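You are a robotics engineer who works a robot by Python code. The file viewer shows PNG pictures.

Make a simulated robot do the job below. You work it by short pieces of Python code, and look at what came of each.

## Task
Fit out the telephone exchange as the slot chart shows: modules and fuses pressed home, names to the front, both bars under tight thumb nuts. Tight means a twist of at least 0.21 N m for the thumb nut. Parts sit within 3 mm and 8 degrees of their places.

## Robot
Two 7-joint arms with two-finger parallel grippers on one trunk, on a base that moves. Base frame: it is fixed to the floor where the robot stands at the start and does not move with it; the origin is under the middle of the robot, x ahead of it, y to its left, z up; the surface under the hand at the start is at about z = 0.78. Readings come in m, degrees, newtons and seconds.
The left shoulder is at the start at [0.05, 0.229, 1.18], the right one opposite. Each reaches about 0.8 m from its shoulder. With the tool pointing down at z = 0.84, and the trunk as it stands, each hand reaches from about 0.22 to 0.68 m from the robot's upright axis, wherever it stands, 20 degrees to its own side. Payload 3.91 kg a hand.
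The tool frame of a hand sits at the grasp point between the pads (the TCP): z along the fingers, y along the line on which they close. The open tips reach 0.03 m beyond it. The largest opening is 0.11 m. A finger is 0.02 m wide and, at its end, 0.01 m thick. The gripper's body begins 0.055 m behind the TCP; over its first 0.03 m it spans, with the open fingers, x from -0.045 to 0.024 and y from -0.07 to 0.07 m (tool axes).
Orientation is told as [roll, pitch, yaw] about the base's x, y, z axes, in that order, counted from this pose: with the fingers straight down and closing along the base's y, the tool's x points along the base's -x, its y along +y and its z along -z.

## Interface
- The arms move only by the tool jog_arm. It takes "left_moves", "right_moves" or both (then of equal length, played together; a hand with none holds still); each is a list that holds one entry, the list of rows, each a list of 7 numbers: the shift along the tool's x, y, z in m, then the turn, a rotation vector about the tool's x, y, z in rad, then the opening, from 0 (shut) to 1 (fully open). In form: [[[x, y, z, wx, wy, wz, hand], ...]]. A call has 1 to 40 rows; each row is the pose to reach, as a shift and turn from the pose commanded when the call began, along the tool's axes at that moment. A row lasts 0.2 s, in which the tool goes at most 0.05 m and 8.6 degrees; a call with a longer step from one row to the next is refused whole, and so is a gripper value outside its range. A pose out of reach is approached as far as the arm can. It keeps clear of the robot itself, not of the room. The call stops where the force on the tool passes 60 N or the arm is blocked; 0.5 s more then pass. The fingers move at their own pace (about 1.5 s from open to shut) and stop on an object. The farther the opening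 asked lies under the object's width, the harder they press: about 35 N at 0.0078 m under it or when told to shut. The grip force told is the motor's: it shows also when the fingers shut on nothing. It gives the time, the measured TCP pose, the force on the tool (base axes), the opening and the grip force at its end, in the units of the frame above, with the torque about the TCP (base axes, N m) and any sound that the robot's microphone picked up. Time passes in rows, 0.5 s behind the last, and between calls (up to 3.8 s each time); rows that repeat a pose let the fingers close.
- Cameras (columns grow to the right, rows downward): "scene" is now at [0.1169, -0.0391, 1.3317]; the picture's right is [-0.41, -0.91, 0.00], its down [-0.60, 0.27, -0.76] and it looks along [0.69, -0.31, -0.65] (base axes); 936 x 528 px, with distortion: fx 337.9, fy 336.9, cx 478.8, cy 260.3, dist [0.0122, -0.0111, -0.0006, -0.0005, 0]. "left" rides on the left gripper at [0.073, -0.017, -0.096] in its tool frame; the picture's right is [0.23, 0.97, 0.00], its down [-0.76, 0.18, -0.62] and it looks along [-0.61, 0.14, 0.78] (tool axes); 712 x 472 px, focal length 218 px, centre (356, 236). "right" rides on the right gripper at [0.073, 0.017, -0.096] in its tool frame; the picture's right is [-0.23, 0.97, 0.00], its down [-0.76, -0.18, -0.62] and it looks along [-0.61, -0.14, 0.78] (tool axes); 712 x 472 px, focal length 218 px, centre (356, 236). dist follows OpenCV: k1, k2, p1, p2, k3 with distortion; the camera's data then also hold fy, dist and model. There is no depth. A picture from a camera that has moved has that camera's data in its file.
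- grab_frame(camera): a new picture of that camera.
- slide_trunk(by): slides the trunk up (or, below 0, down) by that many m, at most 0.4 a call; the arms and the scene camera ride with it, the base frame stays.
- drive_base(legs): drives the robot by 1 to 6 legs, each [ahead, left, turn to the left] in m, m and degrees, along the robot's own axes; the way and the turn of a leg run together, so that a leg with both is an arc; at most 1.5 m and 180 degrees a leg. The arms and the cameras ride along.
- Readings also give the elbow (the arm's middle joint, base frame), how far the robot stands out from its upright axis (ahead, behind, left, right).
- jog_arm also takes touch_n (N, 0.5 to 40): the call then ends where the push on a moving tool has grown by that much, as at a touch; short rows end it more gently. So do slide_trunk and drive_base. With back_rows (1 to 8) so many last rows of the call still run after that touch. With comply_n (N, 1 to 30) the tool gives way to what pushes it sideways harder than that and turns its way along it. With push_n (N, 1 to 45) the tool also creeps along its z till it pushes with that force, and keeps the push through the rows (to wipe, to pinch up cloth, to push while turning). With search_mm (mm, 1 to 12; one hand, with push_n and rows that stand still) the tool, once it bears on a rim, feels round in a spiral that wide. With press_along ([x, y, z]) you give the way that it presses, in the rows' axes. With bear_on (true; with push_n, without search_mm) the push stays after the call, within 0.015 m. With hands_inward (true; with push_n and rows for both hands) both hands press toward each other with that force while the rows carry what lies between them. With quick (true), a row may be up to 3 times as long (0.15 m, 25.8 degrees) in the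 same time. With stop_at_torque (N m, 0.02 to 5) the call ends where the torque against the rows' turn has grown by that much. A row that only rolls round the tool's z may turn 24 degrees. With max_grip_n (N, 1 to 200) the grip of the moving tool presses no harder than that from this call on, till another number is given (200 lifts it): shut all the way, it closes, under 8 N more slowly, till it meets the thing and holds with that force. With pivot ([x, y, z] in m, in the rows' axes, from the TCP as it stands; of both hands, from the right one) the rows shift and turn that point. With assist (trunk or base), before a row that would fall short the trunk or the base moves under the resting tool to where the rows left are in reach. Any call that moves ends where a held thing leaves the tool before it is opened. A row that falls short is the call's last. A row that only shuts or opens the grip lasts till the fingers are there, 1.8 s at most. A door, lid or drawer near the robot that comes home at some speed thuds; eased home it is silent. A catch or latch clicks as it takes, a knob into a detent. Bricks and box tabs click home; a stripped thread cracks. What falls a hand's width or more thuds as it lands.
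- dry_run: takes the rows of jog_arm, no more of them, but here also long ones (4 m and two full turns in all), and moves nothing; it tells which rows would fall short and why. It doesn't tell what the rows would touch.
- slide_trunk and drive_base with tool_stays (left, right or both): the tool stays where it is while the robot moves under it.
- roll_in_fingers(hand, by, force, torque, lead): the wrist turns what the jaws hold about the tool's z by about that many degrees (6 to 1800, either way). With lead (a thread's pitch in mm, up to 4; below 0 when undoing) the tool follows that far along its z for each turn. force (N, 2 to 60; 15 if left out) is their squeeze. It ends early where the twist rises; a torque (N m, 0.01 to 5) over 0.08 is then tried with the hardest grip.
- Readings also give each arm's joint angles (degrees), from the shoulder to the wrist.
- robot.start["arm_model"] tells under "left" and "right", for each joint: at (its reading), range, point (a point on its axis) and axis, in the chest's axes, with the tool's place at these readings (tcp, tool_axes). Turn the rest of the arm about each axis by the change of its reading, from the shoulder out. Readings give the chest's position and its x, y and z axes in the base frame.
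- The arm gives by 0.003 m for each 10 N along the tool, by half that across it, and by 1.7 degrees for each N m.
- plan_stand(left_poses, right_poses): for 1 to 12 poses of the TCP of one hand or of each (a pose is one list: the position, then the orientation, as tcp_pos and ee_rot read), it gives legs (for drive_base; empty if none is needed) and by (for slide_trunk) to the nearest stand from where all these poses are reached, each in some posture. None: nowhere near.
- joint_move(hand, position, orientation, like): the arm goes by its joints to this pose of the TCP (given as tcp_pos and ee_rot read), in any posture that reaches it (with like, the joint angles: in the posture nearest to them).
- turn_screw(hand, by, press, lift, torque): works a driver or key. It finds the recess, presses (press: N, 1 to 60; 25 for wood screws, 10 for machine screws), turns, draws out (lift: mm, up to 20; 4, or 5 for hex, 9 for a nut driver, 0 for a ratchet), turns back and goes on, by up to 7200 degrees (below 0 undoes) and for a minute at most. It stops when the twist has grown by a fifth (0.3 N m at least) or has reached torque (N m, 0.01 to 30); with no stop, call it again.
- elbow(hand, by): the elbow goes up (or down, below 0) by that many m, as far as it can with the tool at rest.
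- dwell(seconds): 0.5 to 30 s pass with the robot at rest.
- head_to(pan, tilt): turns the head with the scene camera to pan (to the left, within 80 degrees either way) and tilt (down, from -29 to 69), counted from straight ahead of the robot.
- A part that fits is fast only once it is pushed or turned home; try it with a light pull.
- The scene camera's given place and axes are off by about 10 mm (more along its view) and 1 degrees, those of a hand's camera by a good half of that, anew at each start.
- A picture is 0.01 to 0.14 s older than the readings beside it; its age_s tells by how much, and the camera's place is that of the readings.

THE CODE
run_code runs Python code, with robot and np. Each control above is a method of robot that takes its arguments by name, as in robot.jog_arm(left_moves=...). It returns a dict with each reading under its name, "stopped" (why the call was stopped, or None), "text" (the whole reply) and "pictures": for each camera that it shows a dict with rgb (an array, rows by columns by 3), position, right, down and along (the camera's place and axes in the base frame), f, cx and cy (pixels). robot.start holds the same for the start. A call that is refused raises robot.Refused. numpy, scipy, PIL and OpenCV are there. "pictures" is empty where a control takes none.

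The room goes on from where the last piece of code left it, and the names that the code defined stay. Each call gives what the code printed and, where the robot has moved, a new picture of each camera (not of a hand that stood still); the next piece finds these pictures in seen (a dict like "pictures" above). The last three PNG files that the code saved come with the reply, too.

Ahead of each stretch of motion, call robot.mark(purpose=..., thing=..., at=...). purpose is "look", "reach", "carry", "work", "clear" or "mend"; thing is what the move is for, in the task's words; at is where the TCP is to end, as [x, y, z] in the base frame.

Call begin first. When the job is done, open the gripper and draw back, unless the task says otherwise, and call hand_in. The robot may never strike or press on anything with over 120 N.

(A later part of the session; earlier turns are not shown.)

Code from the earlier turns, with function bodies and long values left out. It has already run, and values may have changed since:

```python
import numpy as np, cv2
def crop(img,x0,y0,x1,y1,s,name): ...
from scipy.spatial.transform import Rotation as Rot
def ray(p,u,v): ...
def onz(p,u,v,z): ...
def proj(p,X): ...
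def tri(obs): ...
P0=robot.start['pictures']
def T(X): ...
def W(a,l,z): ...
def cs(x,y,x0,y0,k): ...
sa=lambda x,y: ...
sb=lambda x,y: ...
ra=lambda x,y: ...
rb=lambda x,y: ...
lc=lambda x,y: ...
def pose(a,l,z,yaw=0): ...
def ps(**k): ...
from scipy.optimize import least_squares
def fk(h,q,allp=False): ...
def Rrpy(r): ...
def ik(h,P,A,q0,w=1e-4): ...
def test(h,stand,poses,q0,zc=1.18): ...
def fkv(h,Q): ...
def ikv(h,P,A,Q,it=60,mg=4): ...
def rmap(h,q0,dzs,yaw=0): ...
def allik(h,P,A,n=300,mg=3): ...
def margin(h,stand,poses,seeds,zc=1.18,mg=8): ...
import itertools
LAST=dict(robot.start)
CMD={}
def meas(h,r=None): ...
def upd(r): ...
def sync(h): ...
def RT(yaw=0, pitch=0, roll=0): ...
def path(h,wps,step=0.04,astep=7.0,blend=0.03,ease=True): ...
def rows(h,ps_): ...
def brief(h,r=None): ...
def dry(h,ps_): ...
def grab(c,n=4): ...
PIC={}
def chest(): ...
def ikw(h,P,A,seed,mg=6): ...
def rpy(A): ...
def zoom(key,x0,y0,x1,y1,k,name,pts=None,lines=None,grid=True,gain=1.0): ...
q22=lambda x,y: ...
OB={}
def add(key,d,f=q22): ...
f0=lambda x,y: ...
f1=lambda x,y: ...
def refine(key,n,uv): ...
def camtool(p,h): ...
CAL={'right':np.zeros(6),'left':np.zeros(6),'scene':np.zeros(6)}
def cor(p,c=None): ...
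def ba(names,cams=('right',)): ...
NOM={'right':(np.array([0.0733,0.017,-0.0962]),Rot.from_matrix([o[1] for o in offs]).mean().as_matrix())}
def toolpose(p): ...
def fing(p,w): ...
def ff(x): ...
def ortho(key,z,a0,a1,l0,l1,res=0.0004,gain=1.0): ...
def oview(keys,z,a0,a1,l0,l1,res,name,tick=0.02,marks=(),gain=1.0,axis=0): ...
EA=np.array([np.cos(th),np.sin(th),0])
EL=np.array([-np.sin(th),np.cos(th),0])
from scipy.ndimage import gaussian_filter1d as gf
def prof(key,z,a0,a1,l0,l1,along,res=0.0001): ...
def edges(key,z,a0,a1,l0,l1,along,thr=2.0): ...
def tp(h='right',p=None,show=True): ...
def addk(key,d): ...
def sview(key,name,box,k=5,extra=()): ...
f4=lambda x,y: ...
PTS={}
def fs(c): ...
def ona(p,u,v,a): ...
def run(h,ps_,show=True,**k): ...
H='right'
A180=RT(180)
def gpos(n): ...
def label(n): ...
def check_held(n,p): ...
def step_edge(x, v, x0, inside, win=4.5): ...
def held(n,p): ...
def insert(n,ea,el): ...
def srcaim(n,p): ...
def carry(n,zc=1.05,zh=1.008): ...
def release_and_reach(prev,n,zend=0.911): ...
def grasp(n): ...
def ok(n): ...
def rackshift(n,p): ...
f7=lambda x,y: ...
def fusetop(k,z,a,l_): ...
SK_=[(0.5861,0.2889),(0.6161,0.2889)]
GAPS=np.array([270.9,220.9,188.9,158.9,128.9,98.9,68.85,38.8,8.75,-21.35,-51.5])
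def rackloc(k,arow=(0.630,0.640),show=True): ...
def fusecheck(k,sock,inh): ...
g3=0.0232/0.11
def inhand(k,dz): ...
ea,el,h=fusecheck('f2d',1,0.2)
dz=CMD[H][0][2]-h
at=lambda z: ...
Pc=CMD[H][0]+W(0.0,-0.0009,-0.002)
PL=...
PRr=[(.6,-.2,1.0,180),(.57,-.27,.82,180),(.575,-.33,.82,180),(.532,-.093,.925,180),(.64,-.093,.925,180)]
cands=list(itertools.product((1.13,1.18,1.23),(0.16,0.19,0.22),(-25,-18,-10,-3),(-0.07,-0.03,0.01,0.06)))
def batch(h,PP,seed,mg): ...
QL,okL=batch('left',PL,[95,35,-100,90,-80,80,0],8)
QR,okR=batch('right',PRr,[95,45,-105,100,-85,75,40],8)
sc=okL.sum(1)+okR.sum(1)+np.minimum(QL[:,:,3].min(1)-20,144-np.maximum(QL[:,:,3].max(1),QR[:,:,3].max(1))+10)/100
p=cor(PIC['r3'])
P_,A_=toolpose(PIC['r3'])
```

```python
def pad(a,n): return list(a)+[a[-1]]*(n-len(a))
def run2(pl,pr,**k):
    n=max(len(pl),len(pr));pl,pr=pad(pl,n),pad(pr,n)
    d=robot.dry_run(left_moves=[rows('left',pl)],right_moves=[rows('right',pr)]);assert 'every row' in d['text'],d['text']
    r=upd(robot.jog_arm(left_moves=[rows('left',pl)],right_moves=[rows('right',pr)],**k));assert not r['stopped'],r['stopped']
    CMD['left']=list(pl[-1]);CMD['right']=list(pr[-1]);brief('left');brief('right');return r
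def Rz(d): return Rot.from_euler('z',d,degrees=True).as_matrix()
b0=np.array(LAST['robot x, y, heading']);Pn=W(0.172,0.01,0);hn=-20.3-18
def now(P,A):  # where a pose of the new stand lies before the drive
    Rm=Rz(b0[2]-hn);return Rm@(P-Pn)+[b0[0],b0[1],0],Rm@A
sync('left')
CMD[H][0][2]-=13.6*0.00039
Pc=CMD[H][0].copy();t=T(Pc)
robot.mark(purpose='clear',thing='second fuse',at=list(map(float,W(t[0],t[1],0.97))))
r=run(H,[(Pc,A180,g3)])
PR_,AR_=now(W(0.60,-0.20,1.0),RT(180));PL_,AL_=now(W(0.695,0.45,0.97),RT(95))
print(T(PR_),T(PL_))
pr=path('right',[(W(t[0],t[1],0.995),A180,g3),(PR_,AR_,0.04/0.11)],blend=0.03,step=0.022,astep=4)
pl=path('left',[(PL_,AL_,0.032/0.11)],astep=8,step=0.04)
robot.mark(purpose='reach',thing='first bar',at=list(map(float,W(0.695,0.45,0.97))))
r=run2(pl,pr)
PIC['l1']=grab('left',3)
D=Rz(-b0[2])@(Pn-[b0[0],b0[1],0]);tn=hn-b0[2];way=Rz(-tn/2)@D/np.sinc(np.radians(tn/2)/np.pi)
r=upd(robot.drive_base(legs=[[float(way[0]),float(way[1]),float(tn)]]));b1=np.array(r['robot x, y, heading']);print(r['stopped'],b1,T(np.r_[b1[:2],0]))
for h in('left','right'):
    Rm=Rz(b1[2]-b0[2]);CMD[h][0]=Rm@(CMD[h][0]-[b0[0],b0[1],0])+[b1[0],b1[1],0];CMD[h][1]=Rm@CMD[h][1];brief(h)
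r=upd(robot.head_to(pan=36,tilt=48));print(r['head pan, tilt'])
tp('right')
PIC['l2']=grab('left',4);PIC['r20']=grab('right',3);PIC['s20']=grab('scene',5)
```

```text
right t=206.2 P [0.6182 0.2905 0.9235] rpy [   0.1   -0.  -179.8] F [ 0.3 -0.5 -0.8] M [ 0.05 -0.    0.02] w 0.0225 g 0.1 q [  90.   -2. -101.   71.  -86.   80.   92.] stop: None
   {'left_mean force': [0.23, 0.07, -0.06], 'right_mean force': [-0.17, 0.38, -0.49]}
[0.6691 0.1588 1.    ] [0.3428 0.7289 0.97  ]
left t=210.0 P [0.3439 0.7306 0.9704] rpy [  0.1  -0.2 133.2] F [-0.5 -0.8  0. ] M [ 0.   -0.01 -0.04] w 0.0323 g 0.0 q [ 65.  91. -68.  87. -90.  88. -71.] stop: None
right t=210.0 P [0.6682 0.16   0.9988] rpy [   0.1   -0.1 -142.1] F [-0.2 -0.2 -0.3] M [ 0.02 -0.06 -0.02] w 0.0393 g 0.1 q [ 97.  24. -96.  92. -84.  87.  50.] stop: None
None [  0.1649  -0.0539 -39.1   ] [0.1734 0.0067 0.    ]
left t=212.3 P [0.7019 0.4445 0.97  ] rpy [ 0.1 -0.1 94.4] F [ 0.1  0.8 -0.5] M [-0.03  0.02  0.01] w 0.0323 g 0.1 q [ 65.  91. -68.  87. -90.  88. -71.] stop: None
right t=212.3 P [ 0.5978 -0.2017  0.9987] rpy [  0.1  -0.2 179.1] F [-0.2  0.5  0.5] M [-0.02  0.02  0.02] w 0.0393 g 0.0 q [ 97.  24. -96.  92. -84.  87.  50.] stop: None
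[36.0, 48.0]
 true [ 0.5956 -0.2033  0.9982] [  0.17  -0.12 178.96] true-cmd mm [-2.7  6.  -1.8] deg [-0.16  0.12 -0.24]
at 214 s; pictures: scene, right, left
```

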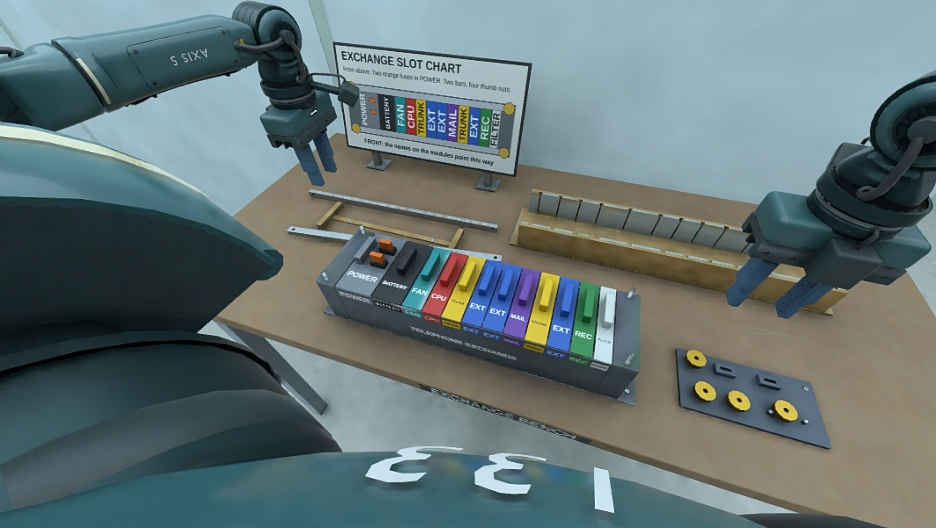

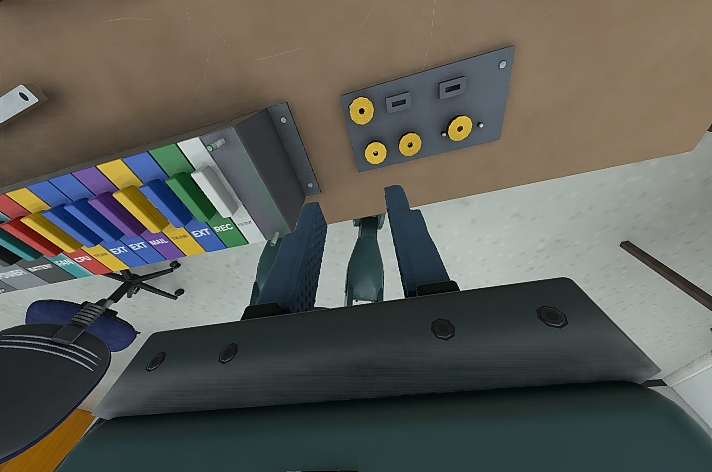

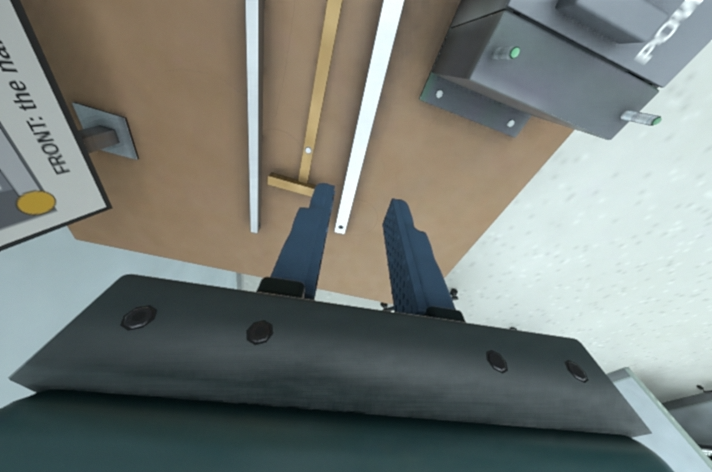

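```python
def green(p,X,rad=7):
    uv=proj(p,X)[0];x,y=int(round(uv[0])),int(round(uv[1]));im=p['rgb'].astype(float)
    if x<rad or y<rad or x>=im.shape[1]-rad or y>=im.shape[0]-rad:return None
    P_=im[y-rad:y+rad+1,x-rad:x+rad+1];g=P_[...,1]-(P_[...,0]+P_[...,2])/2
    if g.max()<14:return None
    w=np.clip(g-g.max()*0.45,0,None);yy,xx=np.mgrid[-rad:rad+1,-rad:rad+1]
    return np.array([x+(w*xx).sum()/w.sum(),y+(w*yy).sum()/w.sum()])
def shifted(k,d):
    p=cor(PIC[k]);p['position']=p['position']-W(*d);return p
SH={}
for k in('hCPU','hFAN','hBATTERY','f1d','f1e','f2d','f2f','hTRUNKa','hEXTa','hEXTb'):
    p=PIC[k];c=T(cor(p)['position'])*1000
    lim={'hCPU':140,'hFAN':170,'hBATTERY':200,'hTRUNKa':110,'hEXTa':80,'hEXTb':50}.get(k,400)
    G_=GAPS;GAPS=G_[G_<lim];zt,dl=rackloc(k,show=False,arow=(0.628,0.636));GAPS=G_
    lr=(0.28,0.30) if lim==400 else((lim-50)/1000,(lim+10)/1000)
    b=edges(k,zt,0.644,0.655,*lr,'a',1.5);SH[k]=np.array([b[0][np.argmax(b[1])]/1000-0.6481,dl,zt-0.8805]);print(k,np.round(SH[k]*1000,1))
SH.update(r1=np.zeros(3),r2=np.zeros(3),r6=np.zeros(3))
STUD={}
for n,X in dict(BR=(0.640,-0.0925,0.905),FR=(0.532,-0.0925,0.905),BL=(0.640,0.351,0.905),FL=(0.532,0.351,0.905)).items():
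    o=[]
    for k,d in SH.items():
        p=shifted(k,d);uv=green(p,W(*X),6)
        if uv is not None:o.append((p,*uv,k))
    X_,e=tri([q[:3] for q in o]);o=[q for q,ee in zip(o,e) if ee<0.002];X_,e=tri([q[:3] for q in o])
    STUD[n]=T(X_);print(n,np.round(STUD[n]*1000,1),[(q[3],round(ee*1000,1)) for q,ee in zip(o,e)])
zoom('l2',290,140,450,260,8,'a.png');zoom('l2',400,0,680,160,5,'b.png')
```

```text
hCPU [ 1.9  1.2 -1.1]
hFAN [ 2.2 -0.4 -0.3]
hBATTERY [ 2.2 -0.1 -0. ]
f1d [ 3.5  1.3 -0.7]
f1e [ 2.3 -0.6  0.5]
f2d [ 3.4 -0.2 -0.5]
f2f [ 2.5 -0.3  0.1]
hTRUNKa [ 1.4  0.8 -0.9]
hEXTa [ 1.5  1.  -1.1]
hEXTb [ 2.   0.3 -0.5]
BR [640.5 -93.5 902.3] [('hEXTa', 0.6), ('hEXTb', 0.4), ('r1', 0.2), ('r2', 0.6), ('r6', 0.3)]
FR [532.7 -93.4 902.5] [('hCPU', 0.4), ('hFAN', 0.8), ('hTRUNKa', 0.5), ('hEXTa', 1.0), ('hEXTb', 0.7), ('r1', 0.3), ('r2', 0.4), ('r6', 0.6)]
BL [640.5 350.2 902.8] [('hCPU', 0.1), ('hFAN', 0.3), ('hBATTERY', 0.5), ('f1d', 0.3), ('f1e', 0.2), ('f2d', 0.4), ('f2f', 0.3), ('hTRUNKa', 0.7), ('hEXTa', 0.7), ('hEXTb', 1.0), ('r1', 0.5), ('r2', 0.9)]
FL [532.4 350.7 902.5] [('hCPU', 0.2), ('hFAN', 0.6), ('hBATTERY', 1.1), ('hTRUNKa', 0.7), ('hEXTa', 0.9), ('hEXTb', 1.2), ('r6', 1.4)]
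at 214 s; pictures: a.png, b.png
```

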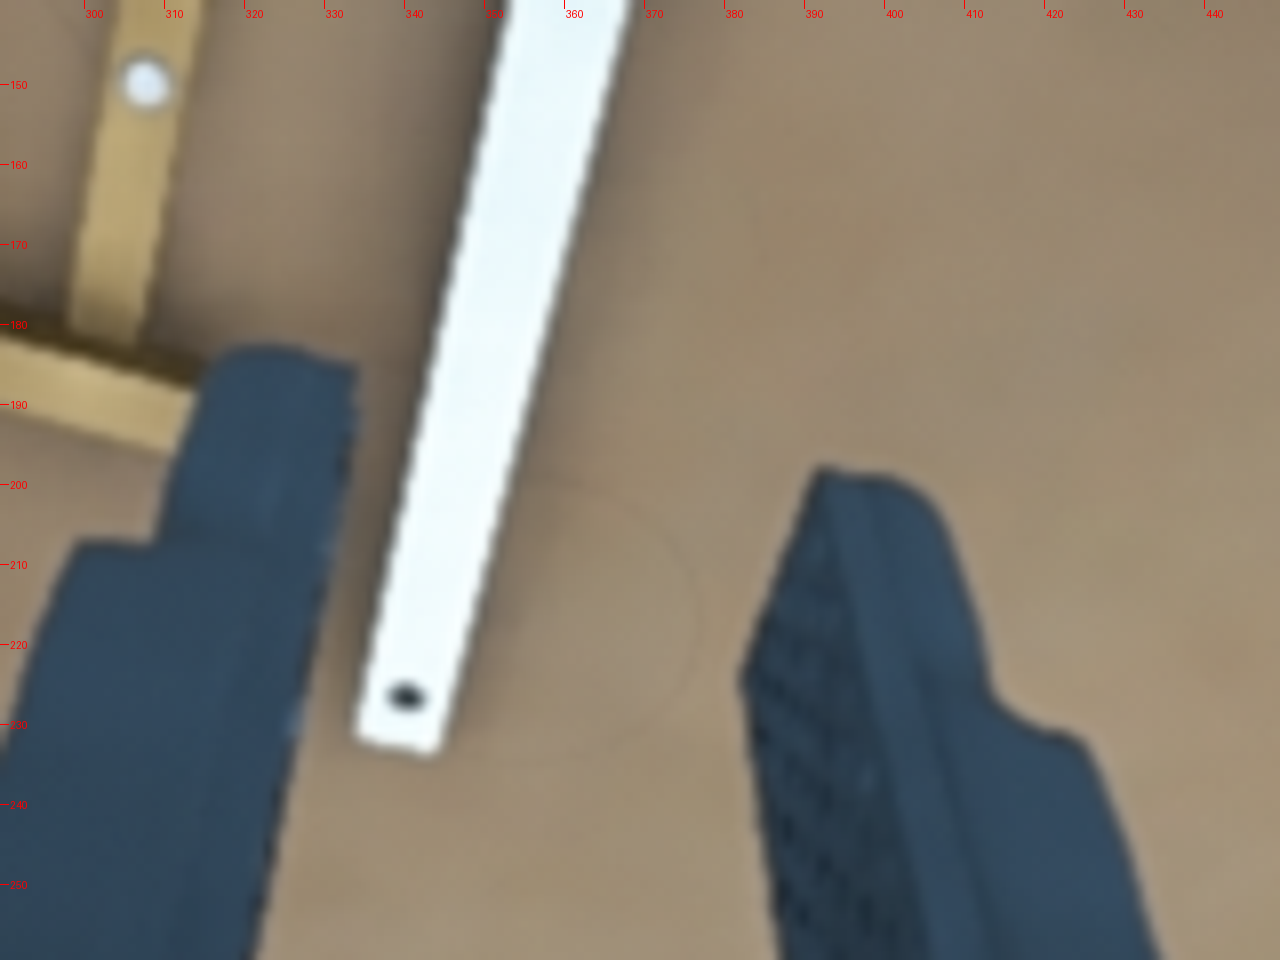

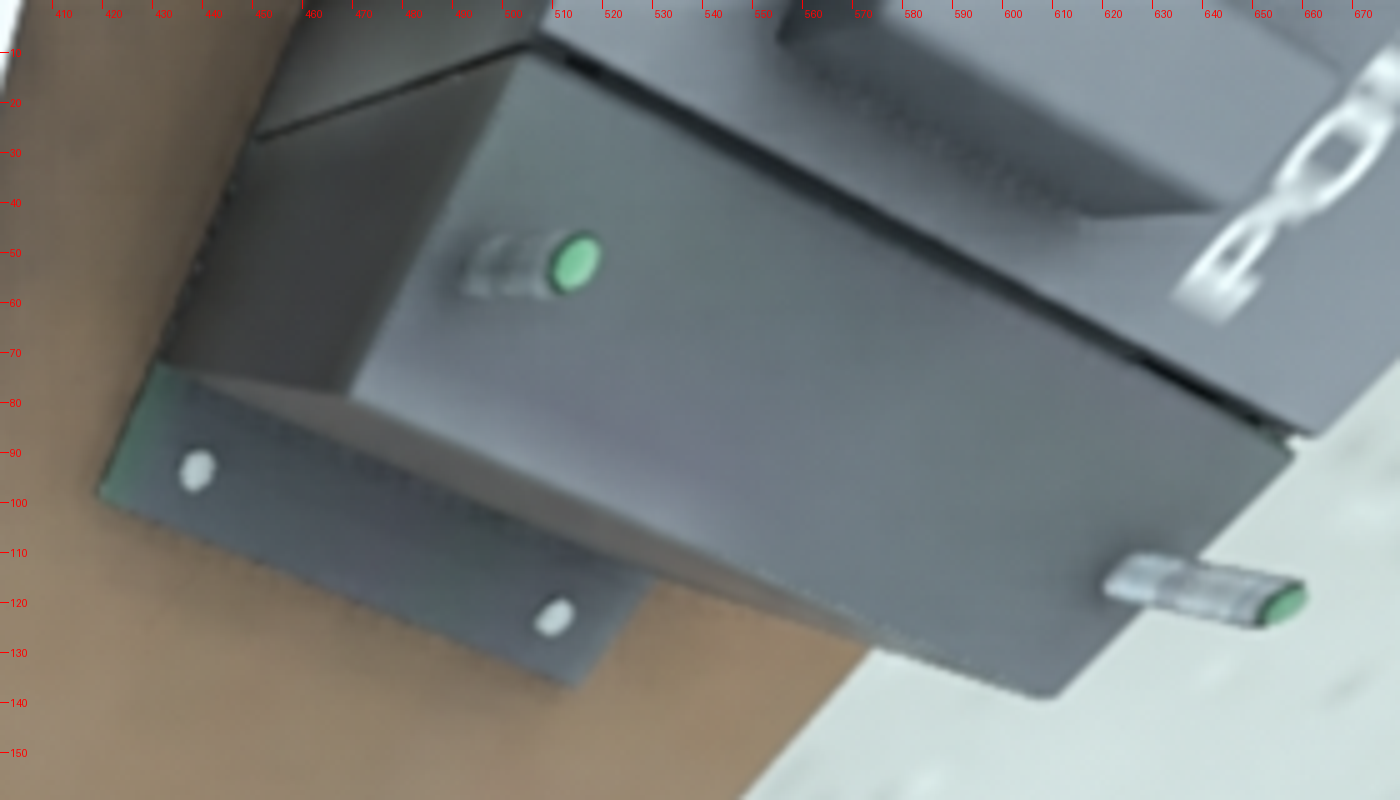

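```python
PIC['l0']=dict(P0['left']);PIC['l0']['reading']=dict(robot.start);PIC['l0']['cam']='left'
offs=[camtool(PIC[k],'left') for k in('l0','l1','l2')];print([o[0] for o in offs])
NOM['left']=(np.array([0.0733,-0.017,-0.0962]),Rot.from_matrix([o[1] for o in offs]).mean().as_matrix());print(NOM['left'][1].T)
zoom('l0',220,150,290,230,10,'a.png',gain=1.5);zoom('l0',425,195,495,265,10,'b.png',gain=1.5)
for n in('w_rsF','w_rsB','b_h1L','w_rs2','b_h1R'):print(n,T(tri([(cor(PIC[k]),*uv) for k,uv in OB[n].items() if k!='r0' or n.startswith('w_rs')])[0]))
p=cor(PIC['r20'])
for n,X in STUD.items():print(n,proj(p,W(*X)),green(p,W(*X)))
zoom('r20',150,80,350,260,6,'c.png',pts=proj(p,[W(*X) for X in STUD.values()]+[W(0.6482,-0.1094,0.8805),W(0.5244,-0.1094,0.8805)]))
```

```text
[array([ 0.0731, -0.0169, -0.0942]), array([ 0.0729, -0.0147, -0.097 ]), array([ 0.0727, -0.0175, -0.0961])]
[[ 0.2268  0.9739  0.0004]
 [-0.7616  0.1776 -0.6232]
 [-0.607   0.1411  0.782 ]]
w_rsF [ 0.5422 -0.123   0.7861]
w_rsB [ 0.632  -0.1228  0.786 ]
b_h1L [0.6844 0.5889 0.7812]
w_rs2 [0.7505 0.4782 0.7853]
b_h1R [0.7212 0.1321 0.808 ]
BR [[209.4068 146.5771]] [209.0608 147.6683]
FR [[272.1086 244.0145]] [271.442  245.0173]
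BL [[-141.332   245.1626]] None
FL [[-16.0701 300.819 ]] None
at 214 s; pictures: a.png, b.png, c.png
```

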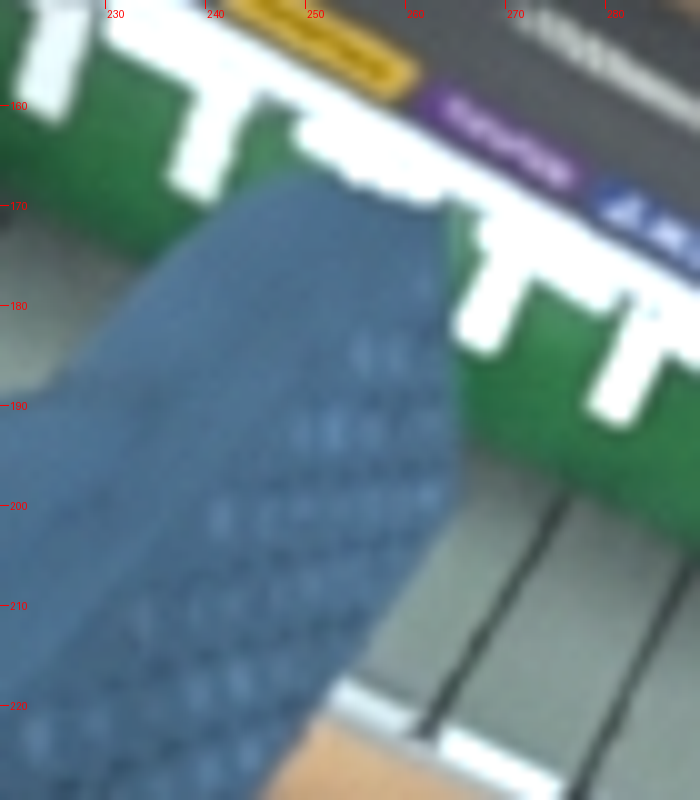

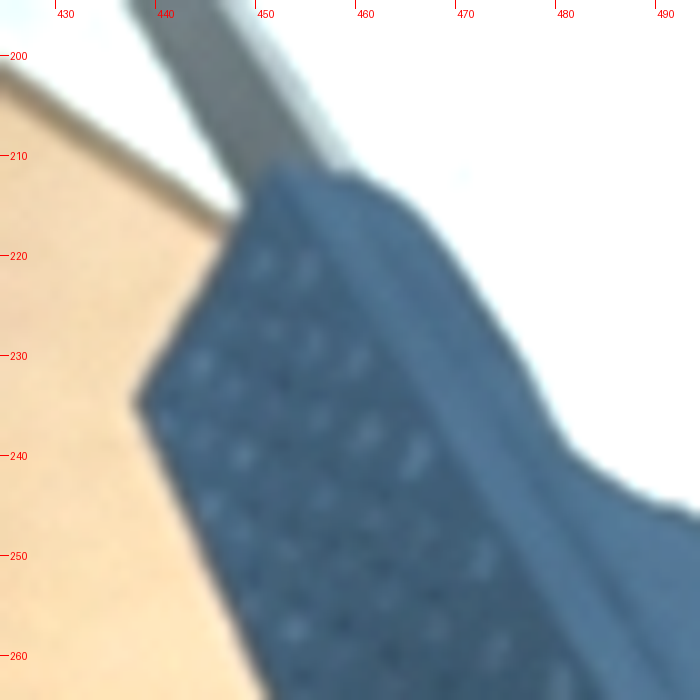

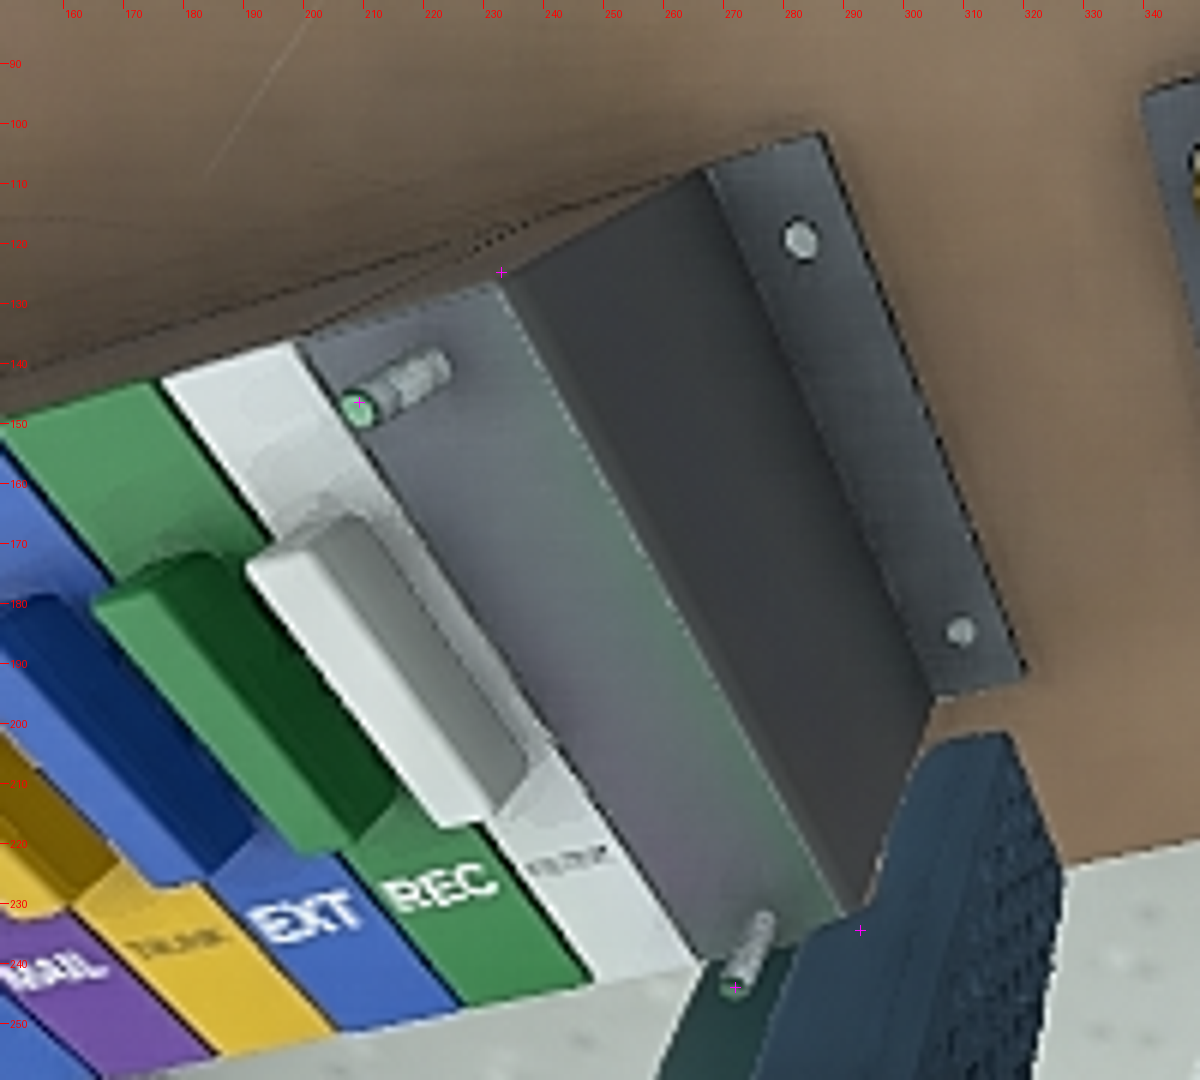

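```python
fb=lambda x,y:cs(x,y,400,0,5);lc2=lambda x,y:cs(x,y,130,70,5)
SB=dict(BR=(0.6404,-0.0934,0.9025),FR=(0.5324,-0.0934,0.9025),BL=(0.6404,0.3505,0.9025),FL=(0.5324,0.3505,0.9025))
LK={'l2':[(SB['BL'],fb(576,263)),(SB['FL'],fb(1283,604)),((0.6484,0.3665,0.8803),fb(348,398)),((0.5244,0.3665,0.8803),fb(1050,701)),((0.6484,0.3345,0.8803),fb(525,52)),((0.5244,0.3345,0.8803),fb(1296,455)),
  ((0.6314,0.380,0.786),fb(198,471)),((0.5414,0.380,0.786),fb(554,617)),((0.7505,0.4782,0.7853),cs(146,84,290,140,8))],
 'l0':[(SB['FR'],lc2(112,238)),(SB['BR'],lc2(95,553)),((0.5244,-0.1094,0.8803),lc2(110,167)),((0.5244,0.3665,0.8803),lc2(1405,892)),((0.6209,-0.2182,0.8),refine('l0','b',(111,106))),((0.5697,-0.2262,0.8),refine('l0','b',(103,74))),((0.5698,-0.27,0.8),refine('l0','b',(67,54))),((0.5746,-0.3295,0.8),refine('l0','b',(13,26))),((0.7212,0.1321,0.808),refine('l0','b',lc2(754,840)))]}
FL_=[(0.0323,1,-1,333.8,185.3),(0.0323,1,1,391.8,197.6),(0.0323,-1,1,382,223.5),(0.1098,1,-1,264,169.5),(0.1098,-1,-1,265.8,198.5),(0.1098,1,1,451.5,210.5),(0.1098,-1,1,437.7,234.5)]
def pert(p,x):
    q=dict(p);Rm=Rot.from_rotvec(x[:3]).as_matrix();q.update(position=p['position']+x[3:6],right=Rm@p['right'],down=Rm@p['down'],along=Rm@p['along']);return q
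def fl(x):
    c=x[:6];r=[]
    for i,(k,L_) in enumerate(LK.items()):
        d=x[6+6*i:12+6*i];p=pert(cor(PIC[k],c),d);r+=[(proj(p,[W(*X) for X,u in L_])-np.array([u for X,u in L_])).ravel()/0.5,d[:3]/np.radians(0.12),d[3:]/0.0015]
    t_,C0=NOM['left'];Ct=C0@Rot.from_rotvec(c[:3]).as_matrix();p=dict(position=t_+C0@c[3:],right=Ct[:,0],down=Ct[:,1],along=Ct[:,2],f=218.3,cx=356,cy=236)
    r+=[(proj(p,[sx*0.0095,sy*(w/2+0.0008),0.03])[0]-[u,v])/0.5 for w,sx,sy,u,v in FL_]
    return np.concatenate(r)
s_=least_squares(fl,np.zeros(18),x_scale=0.001,loss='soft_l1');CAL['left']=s_.x[:6]
print(np.degrees(s_.x[:3]),NOM['left'][0]+NOM['left'][1]@s_.x[3:6],'pert',np.degrees(s_.x[6:9]),T(s_.x[9:12])*1000,np.degrees(s_.x[12:15]),T(s_.x[15:18])*1000);print(np.round(s_.fun,1))
tp('left')
p=pert(cor(PIC['l2']),s_.x[6:12]);hl=refine('l2','b',(340.2,226.6))
for z in(0.788,0.79,0.792):print(z,T(onz(p,*hl,z)),np.linalg.norm(onz(p,*hl,z)-PTS['b_h1R']))
for l_ in(0.35,0.45,0.55):print(l_,edges('l2',0.790+(0.575-l_)*0.041,0.66,0.72,l_-0.003,l_+0.003,'a',4)[0],edges('l2',0.796,0.79,0.84,l_-0.003,l_+0.003,'a',1.5))
oview(['l2'],0.795,0.66,0.86,0.30,0.64,0.00025,'a.png')
```

```text
[-0.4549 -0.4038 -0.5368] [ 0.0666 -0.0166 -0.0843] pert [ 0.0223  0.1081 -0.0167] [-4.3467 -0.5501  0.1035] [-0.0338  0.0033  0.0356] [-4.3667 -1.1708  3.4112]
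[ 3.  -0.5  3.4 -0.  -1.2 -1.2  0.4  0.3 -1.9  3.1 -1.4  2.1 -0.4 -0.6  0.2 -0.7  1.5 -0.3  0.2  0.9 -0.1 -2.8  0.7  0.1  1.   0.6 -0.4  0.8 -0.5
 -3.1  1.8 -0.8  1.   0.4 -0.7 -0.9 -0.6 -0.5  0.4  0.4 -0.8  2.4 -0.3  0.   0.3 -3.   0.3  2.3  1.7 -0.6 -0.6 -0.1 -0.5 -0.8  0.6  0.  -1.2  2.
  0.4  0.6 -0.5 -0.3]
 true [0.7022 0.4443 0.9708] [ 0.13 -0.08 94.34] true-cmd mm [-0.2  5.   0.8] deg [0.07 0.14 0.14]
0.788 [0.6842 0.5762 0.788 ] 0.4460886040006717
0.79 [0.6844 0.5747 0.79  ] 0.44450748072952223
0.792 [0.6847 0.5732 0.792 ] 0.4429348512948779
0.35 [715.8 699.6] (array([], dtype=float64), array([], dtype=float64))
0.45 [707.7 691.4] (array([822.1, 811.7, 807. ]), array([11.1, 12.3,  2.3]))
0.55 [699.6 683.2] (array([819.5, 809. ]), array([10. ,  9.3]))
at 214 s; pictures: a.png
```

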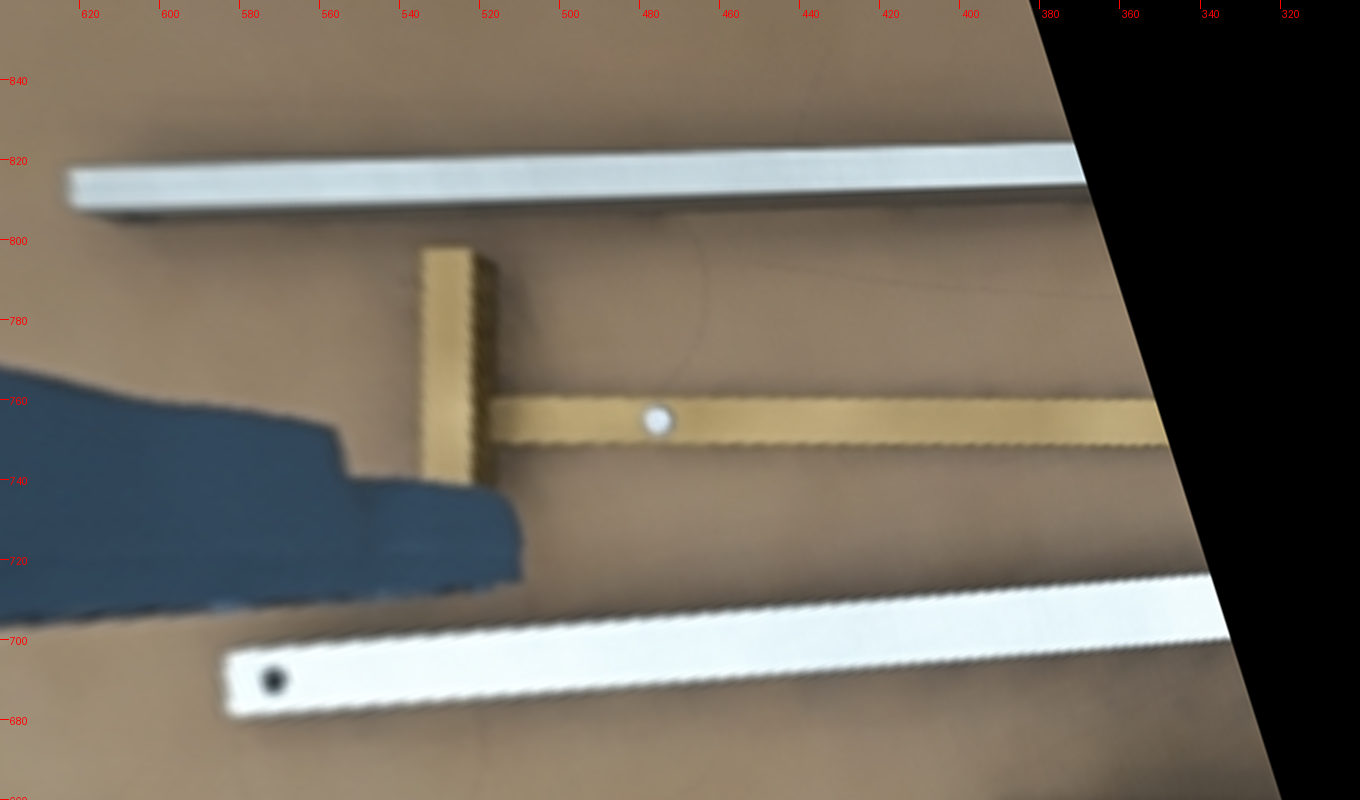

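```python
def RB(yaw,ra=0,rl=0): return Rot.from_rotvec(np.radians(ra)*EA+np.radians(rl)*EL).as_matrix()@RT(yaw)
CMD['left']=[W(0.7020,0.4444,0.9704),RT(94.35),0.032/0.11];CMD['right']=[W(0.5967,-0.2025,0.9985),RT(179.05),0.04/0.11]
Lh='left';gB=0.032/0.11;Ag=RB(94.66,-2.26)
Pg=W(0.6995,0.4507,0.8195)
pl=path(Lh,[(Pg+[0,0,0.04],Ag,gB),(Pg,Ag,gB)],step=0.035,blend=0.01)
pl=pl[:-1]+[((pl[-2][0]+2*pl[-1][0])/3,Ag,gB),pl[-1]]
dry(Lh,pl)
robot.mark(purpose='reach',thing='first bar',at=list(map(float,Pg)))
r=run(Lh,pl);tp(Lh)
PIC['l3']=grab(Lh,4)
for l_ in(0.37,0.40,0.43,0.46,0.49):print(l_,edges('l3',0.7905+(0.575-l_)*0.0394,0.68,0.72,l_-0.003,l_+0.003,'a',4)[0])
oview(['l3'],0.7853,0.66,0.84,0.33,0.58,0.00025,'a.png',marks=[(0.7548,0.4788)])
```

```text
every row is in reach
left t=216.0 P [0.6983 0.45   0.8198] rpy [ 0.3  1.9 94.7] F [-0.3  1.1 -0.3] M [0.01 0.01 0.02] w 0.0323 g 0.3 q [ 51.  84. -78.  77. -86.  63. -76.] stop: None
 true [0.6974 0.4501 0.8187] [ 0.35  1.95 94.74] true-cmd mm [-2.1 -0.6 -0.8] deg [0.29 0.19 0.07]
0.37 [713.3 697.8]
0.4 [710.9 695.3]
0.43 [708.4 692.8]
0.46 [706.  690.2]
0.49 [710.2 703.5 687.7]
at 216 s; pictures: scene, left, a.png
```

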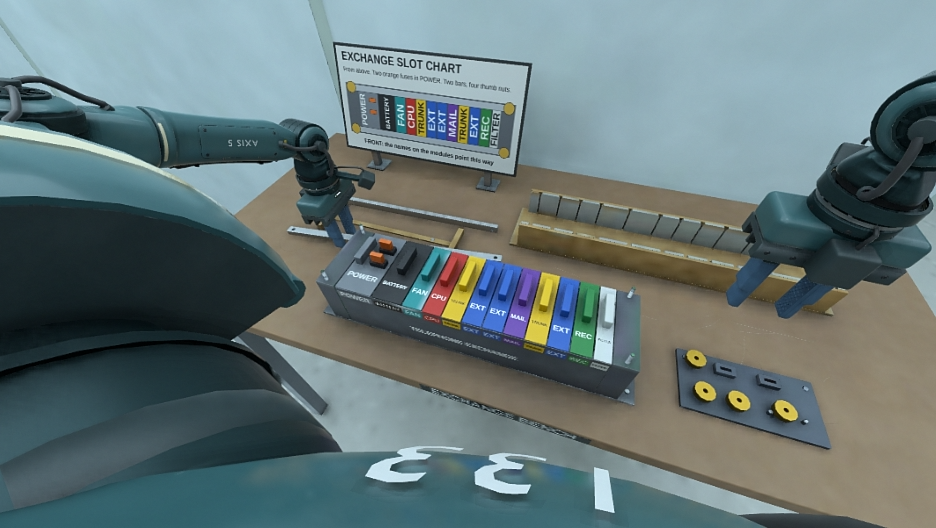

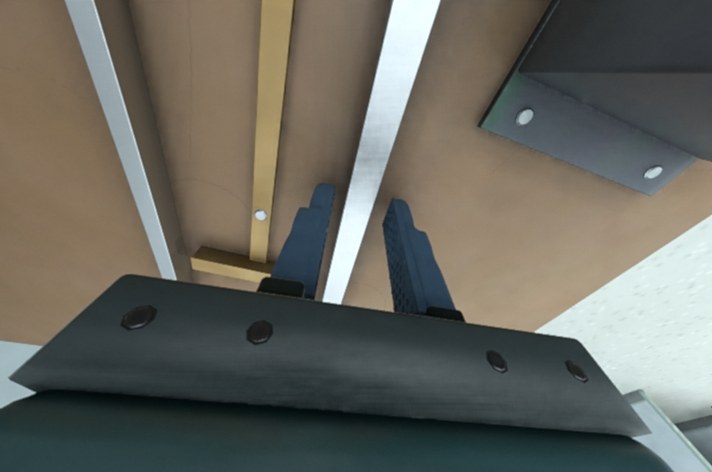

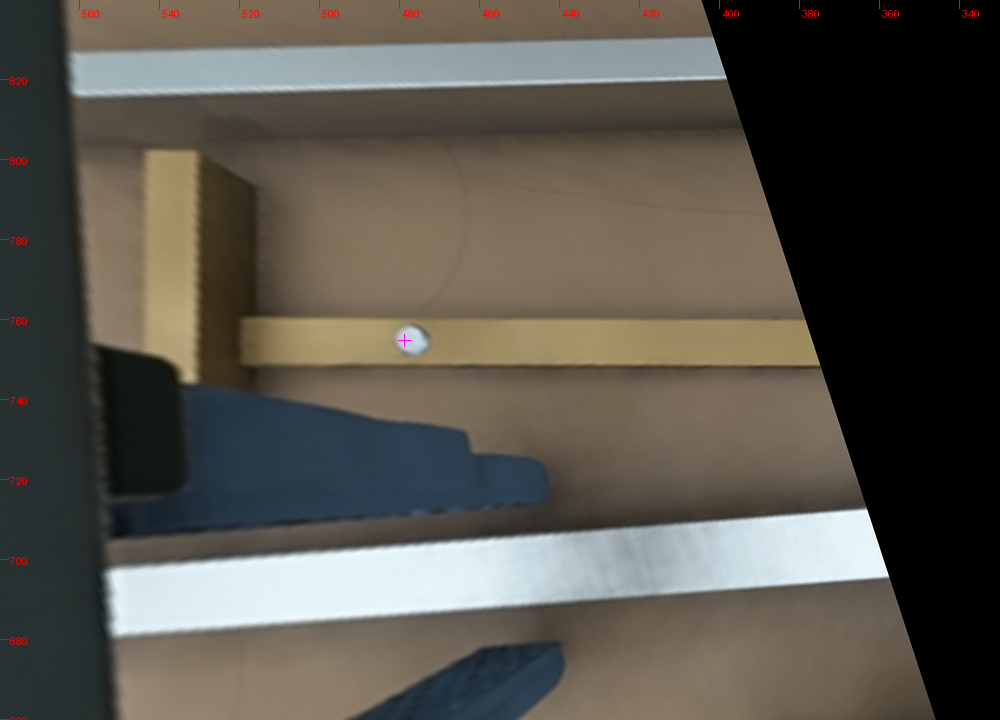

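```python
Pc=CMD[Lh][0]+W(0.0013,0,-0.0025)
r=run(Lh,[(Pc,Ag,gB*0.9),(Pc,Ag,0),(Pc,Ag,0)]);tp(Lh);assert 0.013<r['left_width']<0.018
PIC['l4']=grab(Lh,3)
robot.mark(purpose='carry',thing='first bar',at=list(map(float,W(0.6447,0.2255,0.913))))
r=run(Lh,[(Pc+[0,0,z],Ag,0) for z in(0.004,0.014,0.03,0.04)]);tp(Lh)
PIC['l5']=grab(Lh,3);PIC['s21']=grab('scene',4)
def barin(k,xs=(0.075,0.04,0,-0.04,-0.07),zt=0.022):
    # bar edges in the tool frame, on the plane zt
    p=cor(PIC[k]);P_,A_=toolpose(PIC[k]);out=[]
    for x in xs:
        ys=np.arange(-0.013,0.013,0.00005);G=np.array([[x+dx,y,zt] for dx in np.linspace(-0.004,0.004,9) for y in ys]);uv=proj(p,P_+G@A_.T).astype(np.float32)
        v=cv2.remap(p['rgb'].astype(np.float32),uv[:,0].reshape(9,-1),uv[:,1].reshape(9,-1),cv2.INTER_CUBIC).mean(0)[:,2];g=gf(v,8,order=1)
        y0,y1=ys[np.argmax(g)],ys[np.argmin(g)];out.append((round((y0+y1)*500,2),round((y1-y0)*1000,2)))
    return out
for k in('l4','l5'):print(k,barin(k))
zoom('s21',260,170,540,300,5,'a.png')
```

```text
left t=217.2 P [0.6994 0.451  0.8175] rpy [ 0.3  1.9 94.6] F [ 0.2 -0.6  0.7] M [ 0.01 -0.01 -0.03] w 0.0154 g 35.1 q [ 51.  84. -78.  77. -85.  63. -76.] stop: None
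   {'left_mean force': [-0.5, -0.67, 1.06], 'right_mean force': [-0.05, 0.05, 0.27]}
 true [0.6998 0.452  0.8172] [ 0.31  1.85 94.65] true-cmd mm [-1.   1.3  0.2] deg [ 0.4   0.16 -0.01]
left t=218.5 P [0.6993 0.4528 0.857 ] rpy [ 0.3  1.6 94.6] F [ 0.7  0.5 -2.8] M [ 0.19  0.03 -0.01] w 0.0154 g 35.2 q [ 54.  87. -75.  80. -86.  69. -75.] stop: None
 true [0.7001 0.452  0.8563] [ 0.32  1.51 94.6 ] true-cmd mm [-0.7  1.3 -0.7] deg [ 0.72  0.19 -0.07]
l4 [(np.float64(-0.23), np.float64(15.65)), (np.float64(-0.2), np.float64(15.7)), (np.float64(0.3), np.float64(14.8)), (np.float64(3.3), np.float64(9.0)), (np.float64(5.22), np.float64(5.25))]
l5 [(np.float64(-0.2), np.float64(15.6)), (np.float64(-0.18), np.float64(15.55)), (np.float64(0.32), np.float64(14.75)), (np.float64(3.27), np.float64(8.95)), (np.float64(5.22), np.float64(5.15))]
at 218 s; pictures: scene, left, a.png
```

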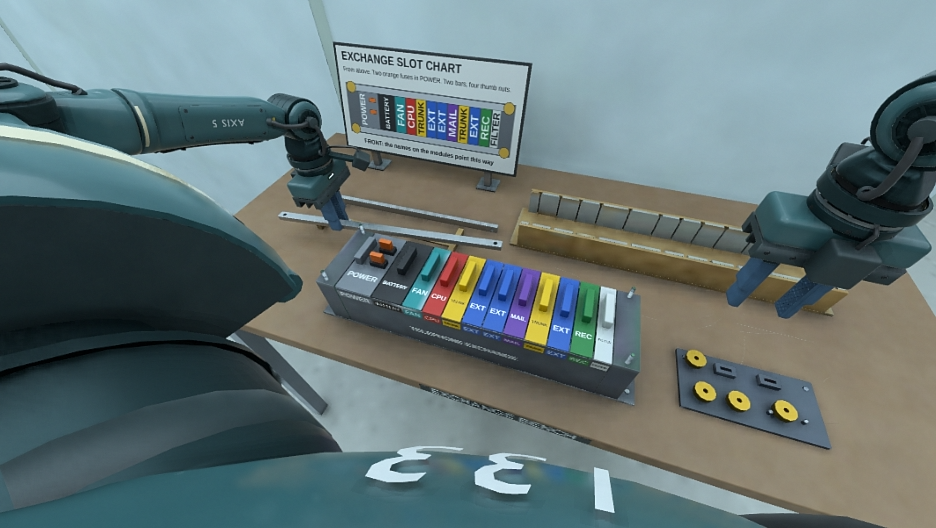

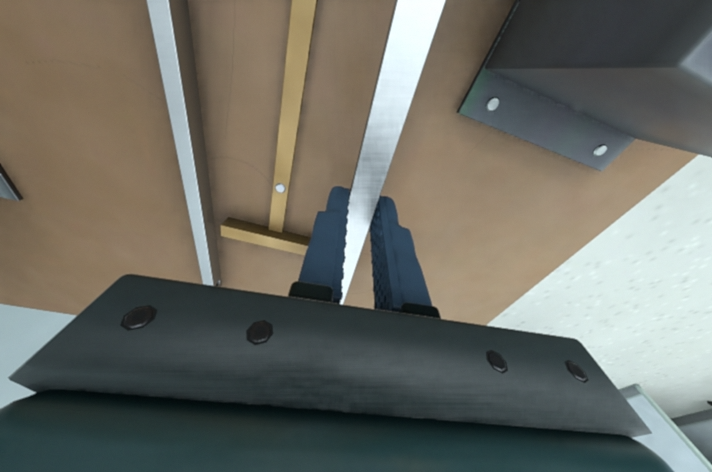

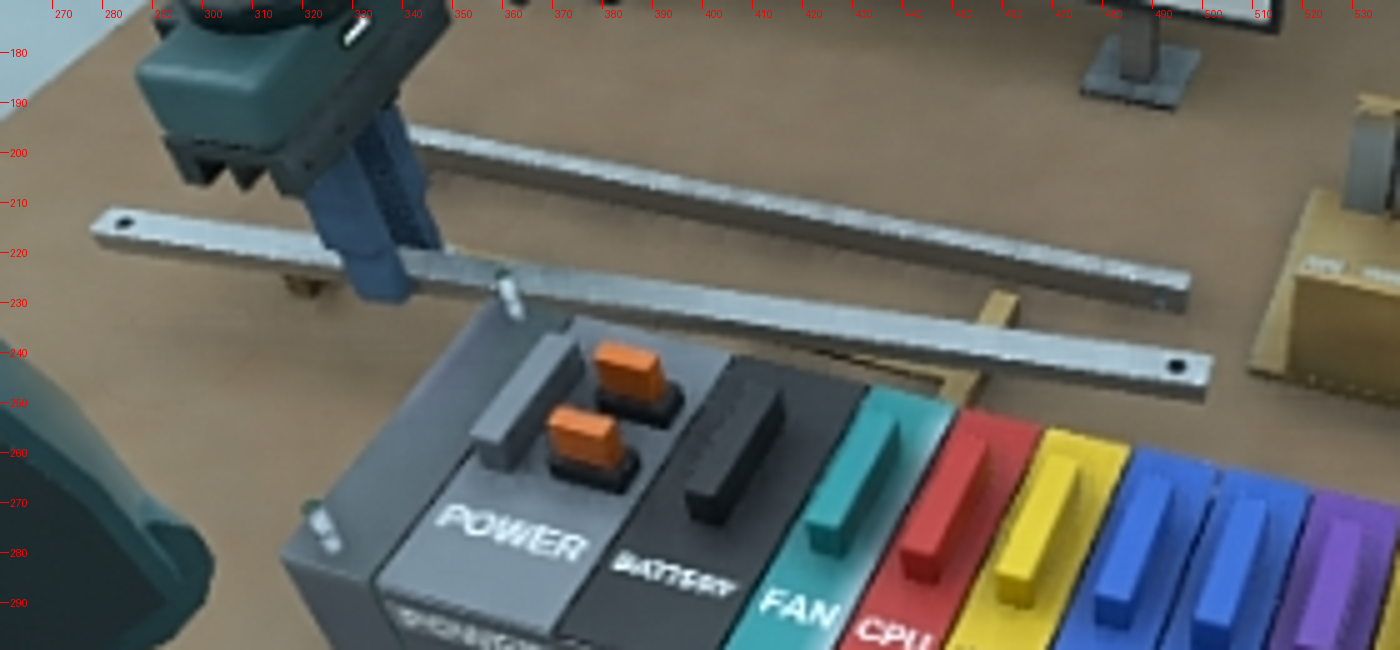

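```python
A1=RB(90,-0.3);t=T(CMD[Lh][0]);Ph=W(0.6447,0.2262,0.946)
pl=path(Lh,[(W(t[0],t[1]-0.01,0.965),RB(93.5,-1.5),0),(W(0.652,0.236,0.97),A1,0),(Ph,A1,0)],step=0.028,blend=[0.04,0.015])
dry(Lh,pl);r=run(Lh,pl);tp(Lh)
PIC['l6']=grab(Lh,4);PIC['s22']=grab('scene',6);PIC['r21']=grab('right',4)
zoom('s22',310,195,410,295,8,'a.png');zoom('s22',580,260,680,380,8,'b.png');zoom('r21',130,100,290,260,6,'c.png');print(barin('l6'))
```

```text
every row is in reach
left t=221.8 P [0.6446 0.2266 0.9463] rpy [ 0.2  0.5 90.1] F [ 0.   0.4 -1.6] M [ 0.2  -0.01 -0.01] w 0.0154 g 35.3 q [ 60.  77. -64. 116. -97.  90. -33.] stop: None
 true [0.6446 0.2266 0.9454] [ 0.27  0.4  90.1 ] true-cmd mm [-0.1  0.4 -0.6] deg [-0.1   0.27  0.09]
[(np.float64(-0.2), np.float64(15.7)), (np.float64(-0.13), np.float64(15.55)), (np.float64(0.32), np.float64(14.65)), (np.float64(3.4), np.float64(9.1)), (np.float64(5.25), np.float64(5.2))]
at 222 s; pictures: scene, left, a.png, b.png, c.png
```

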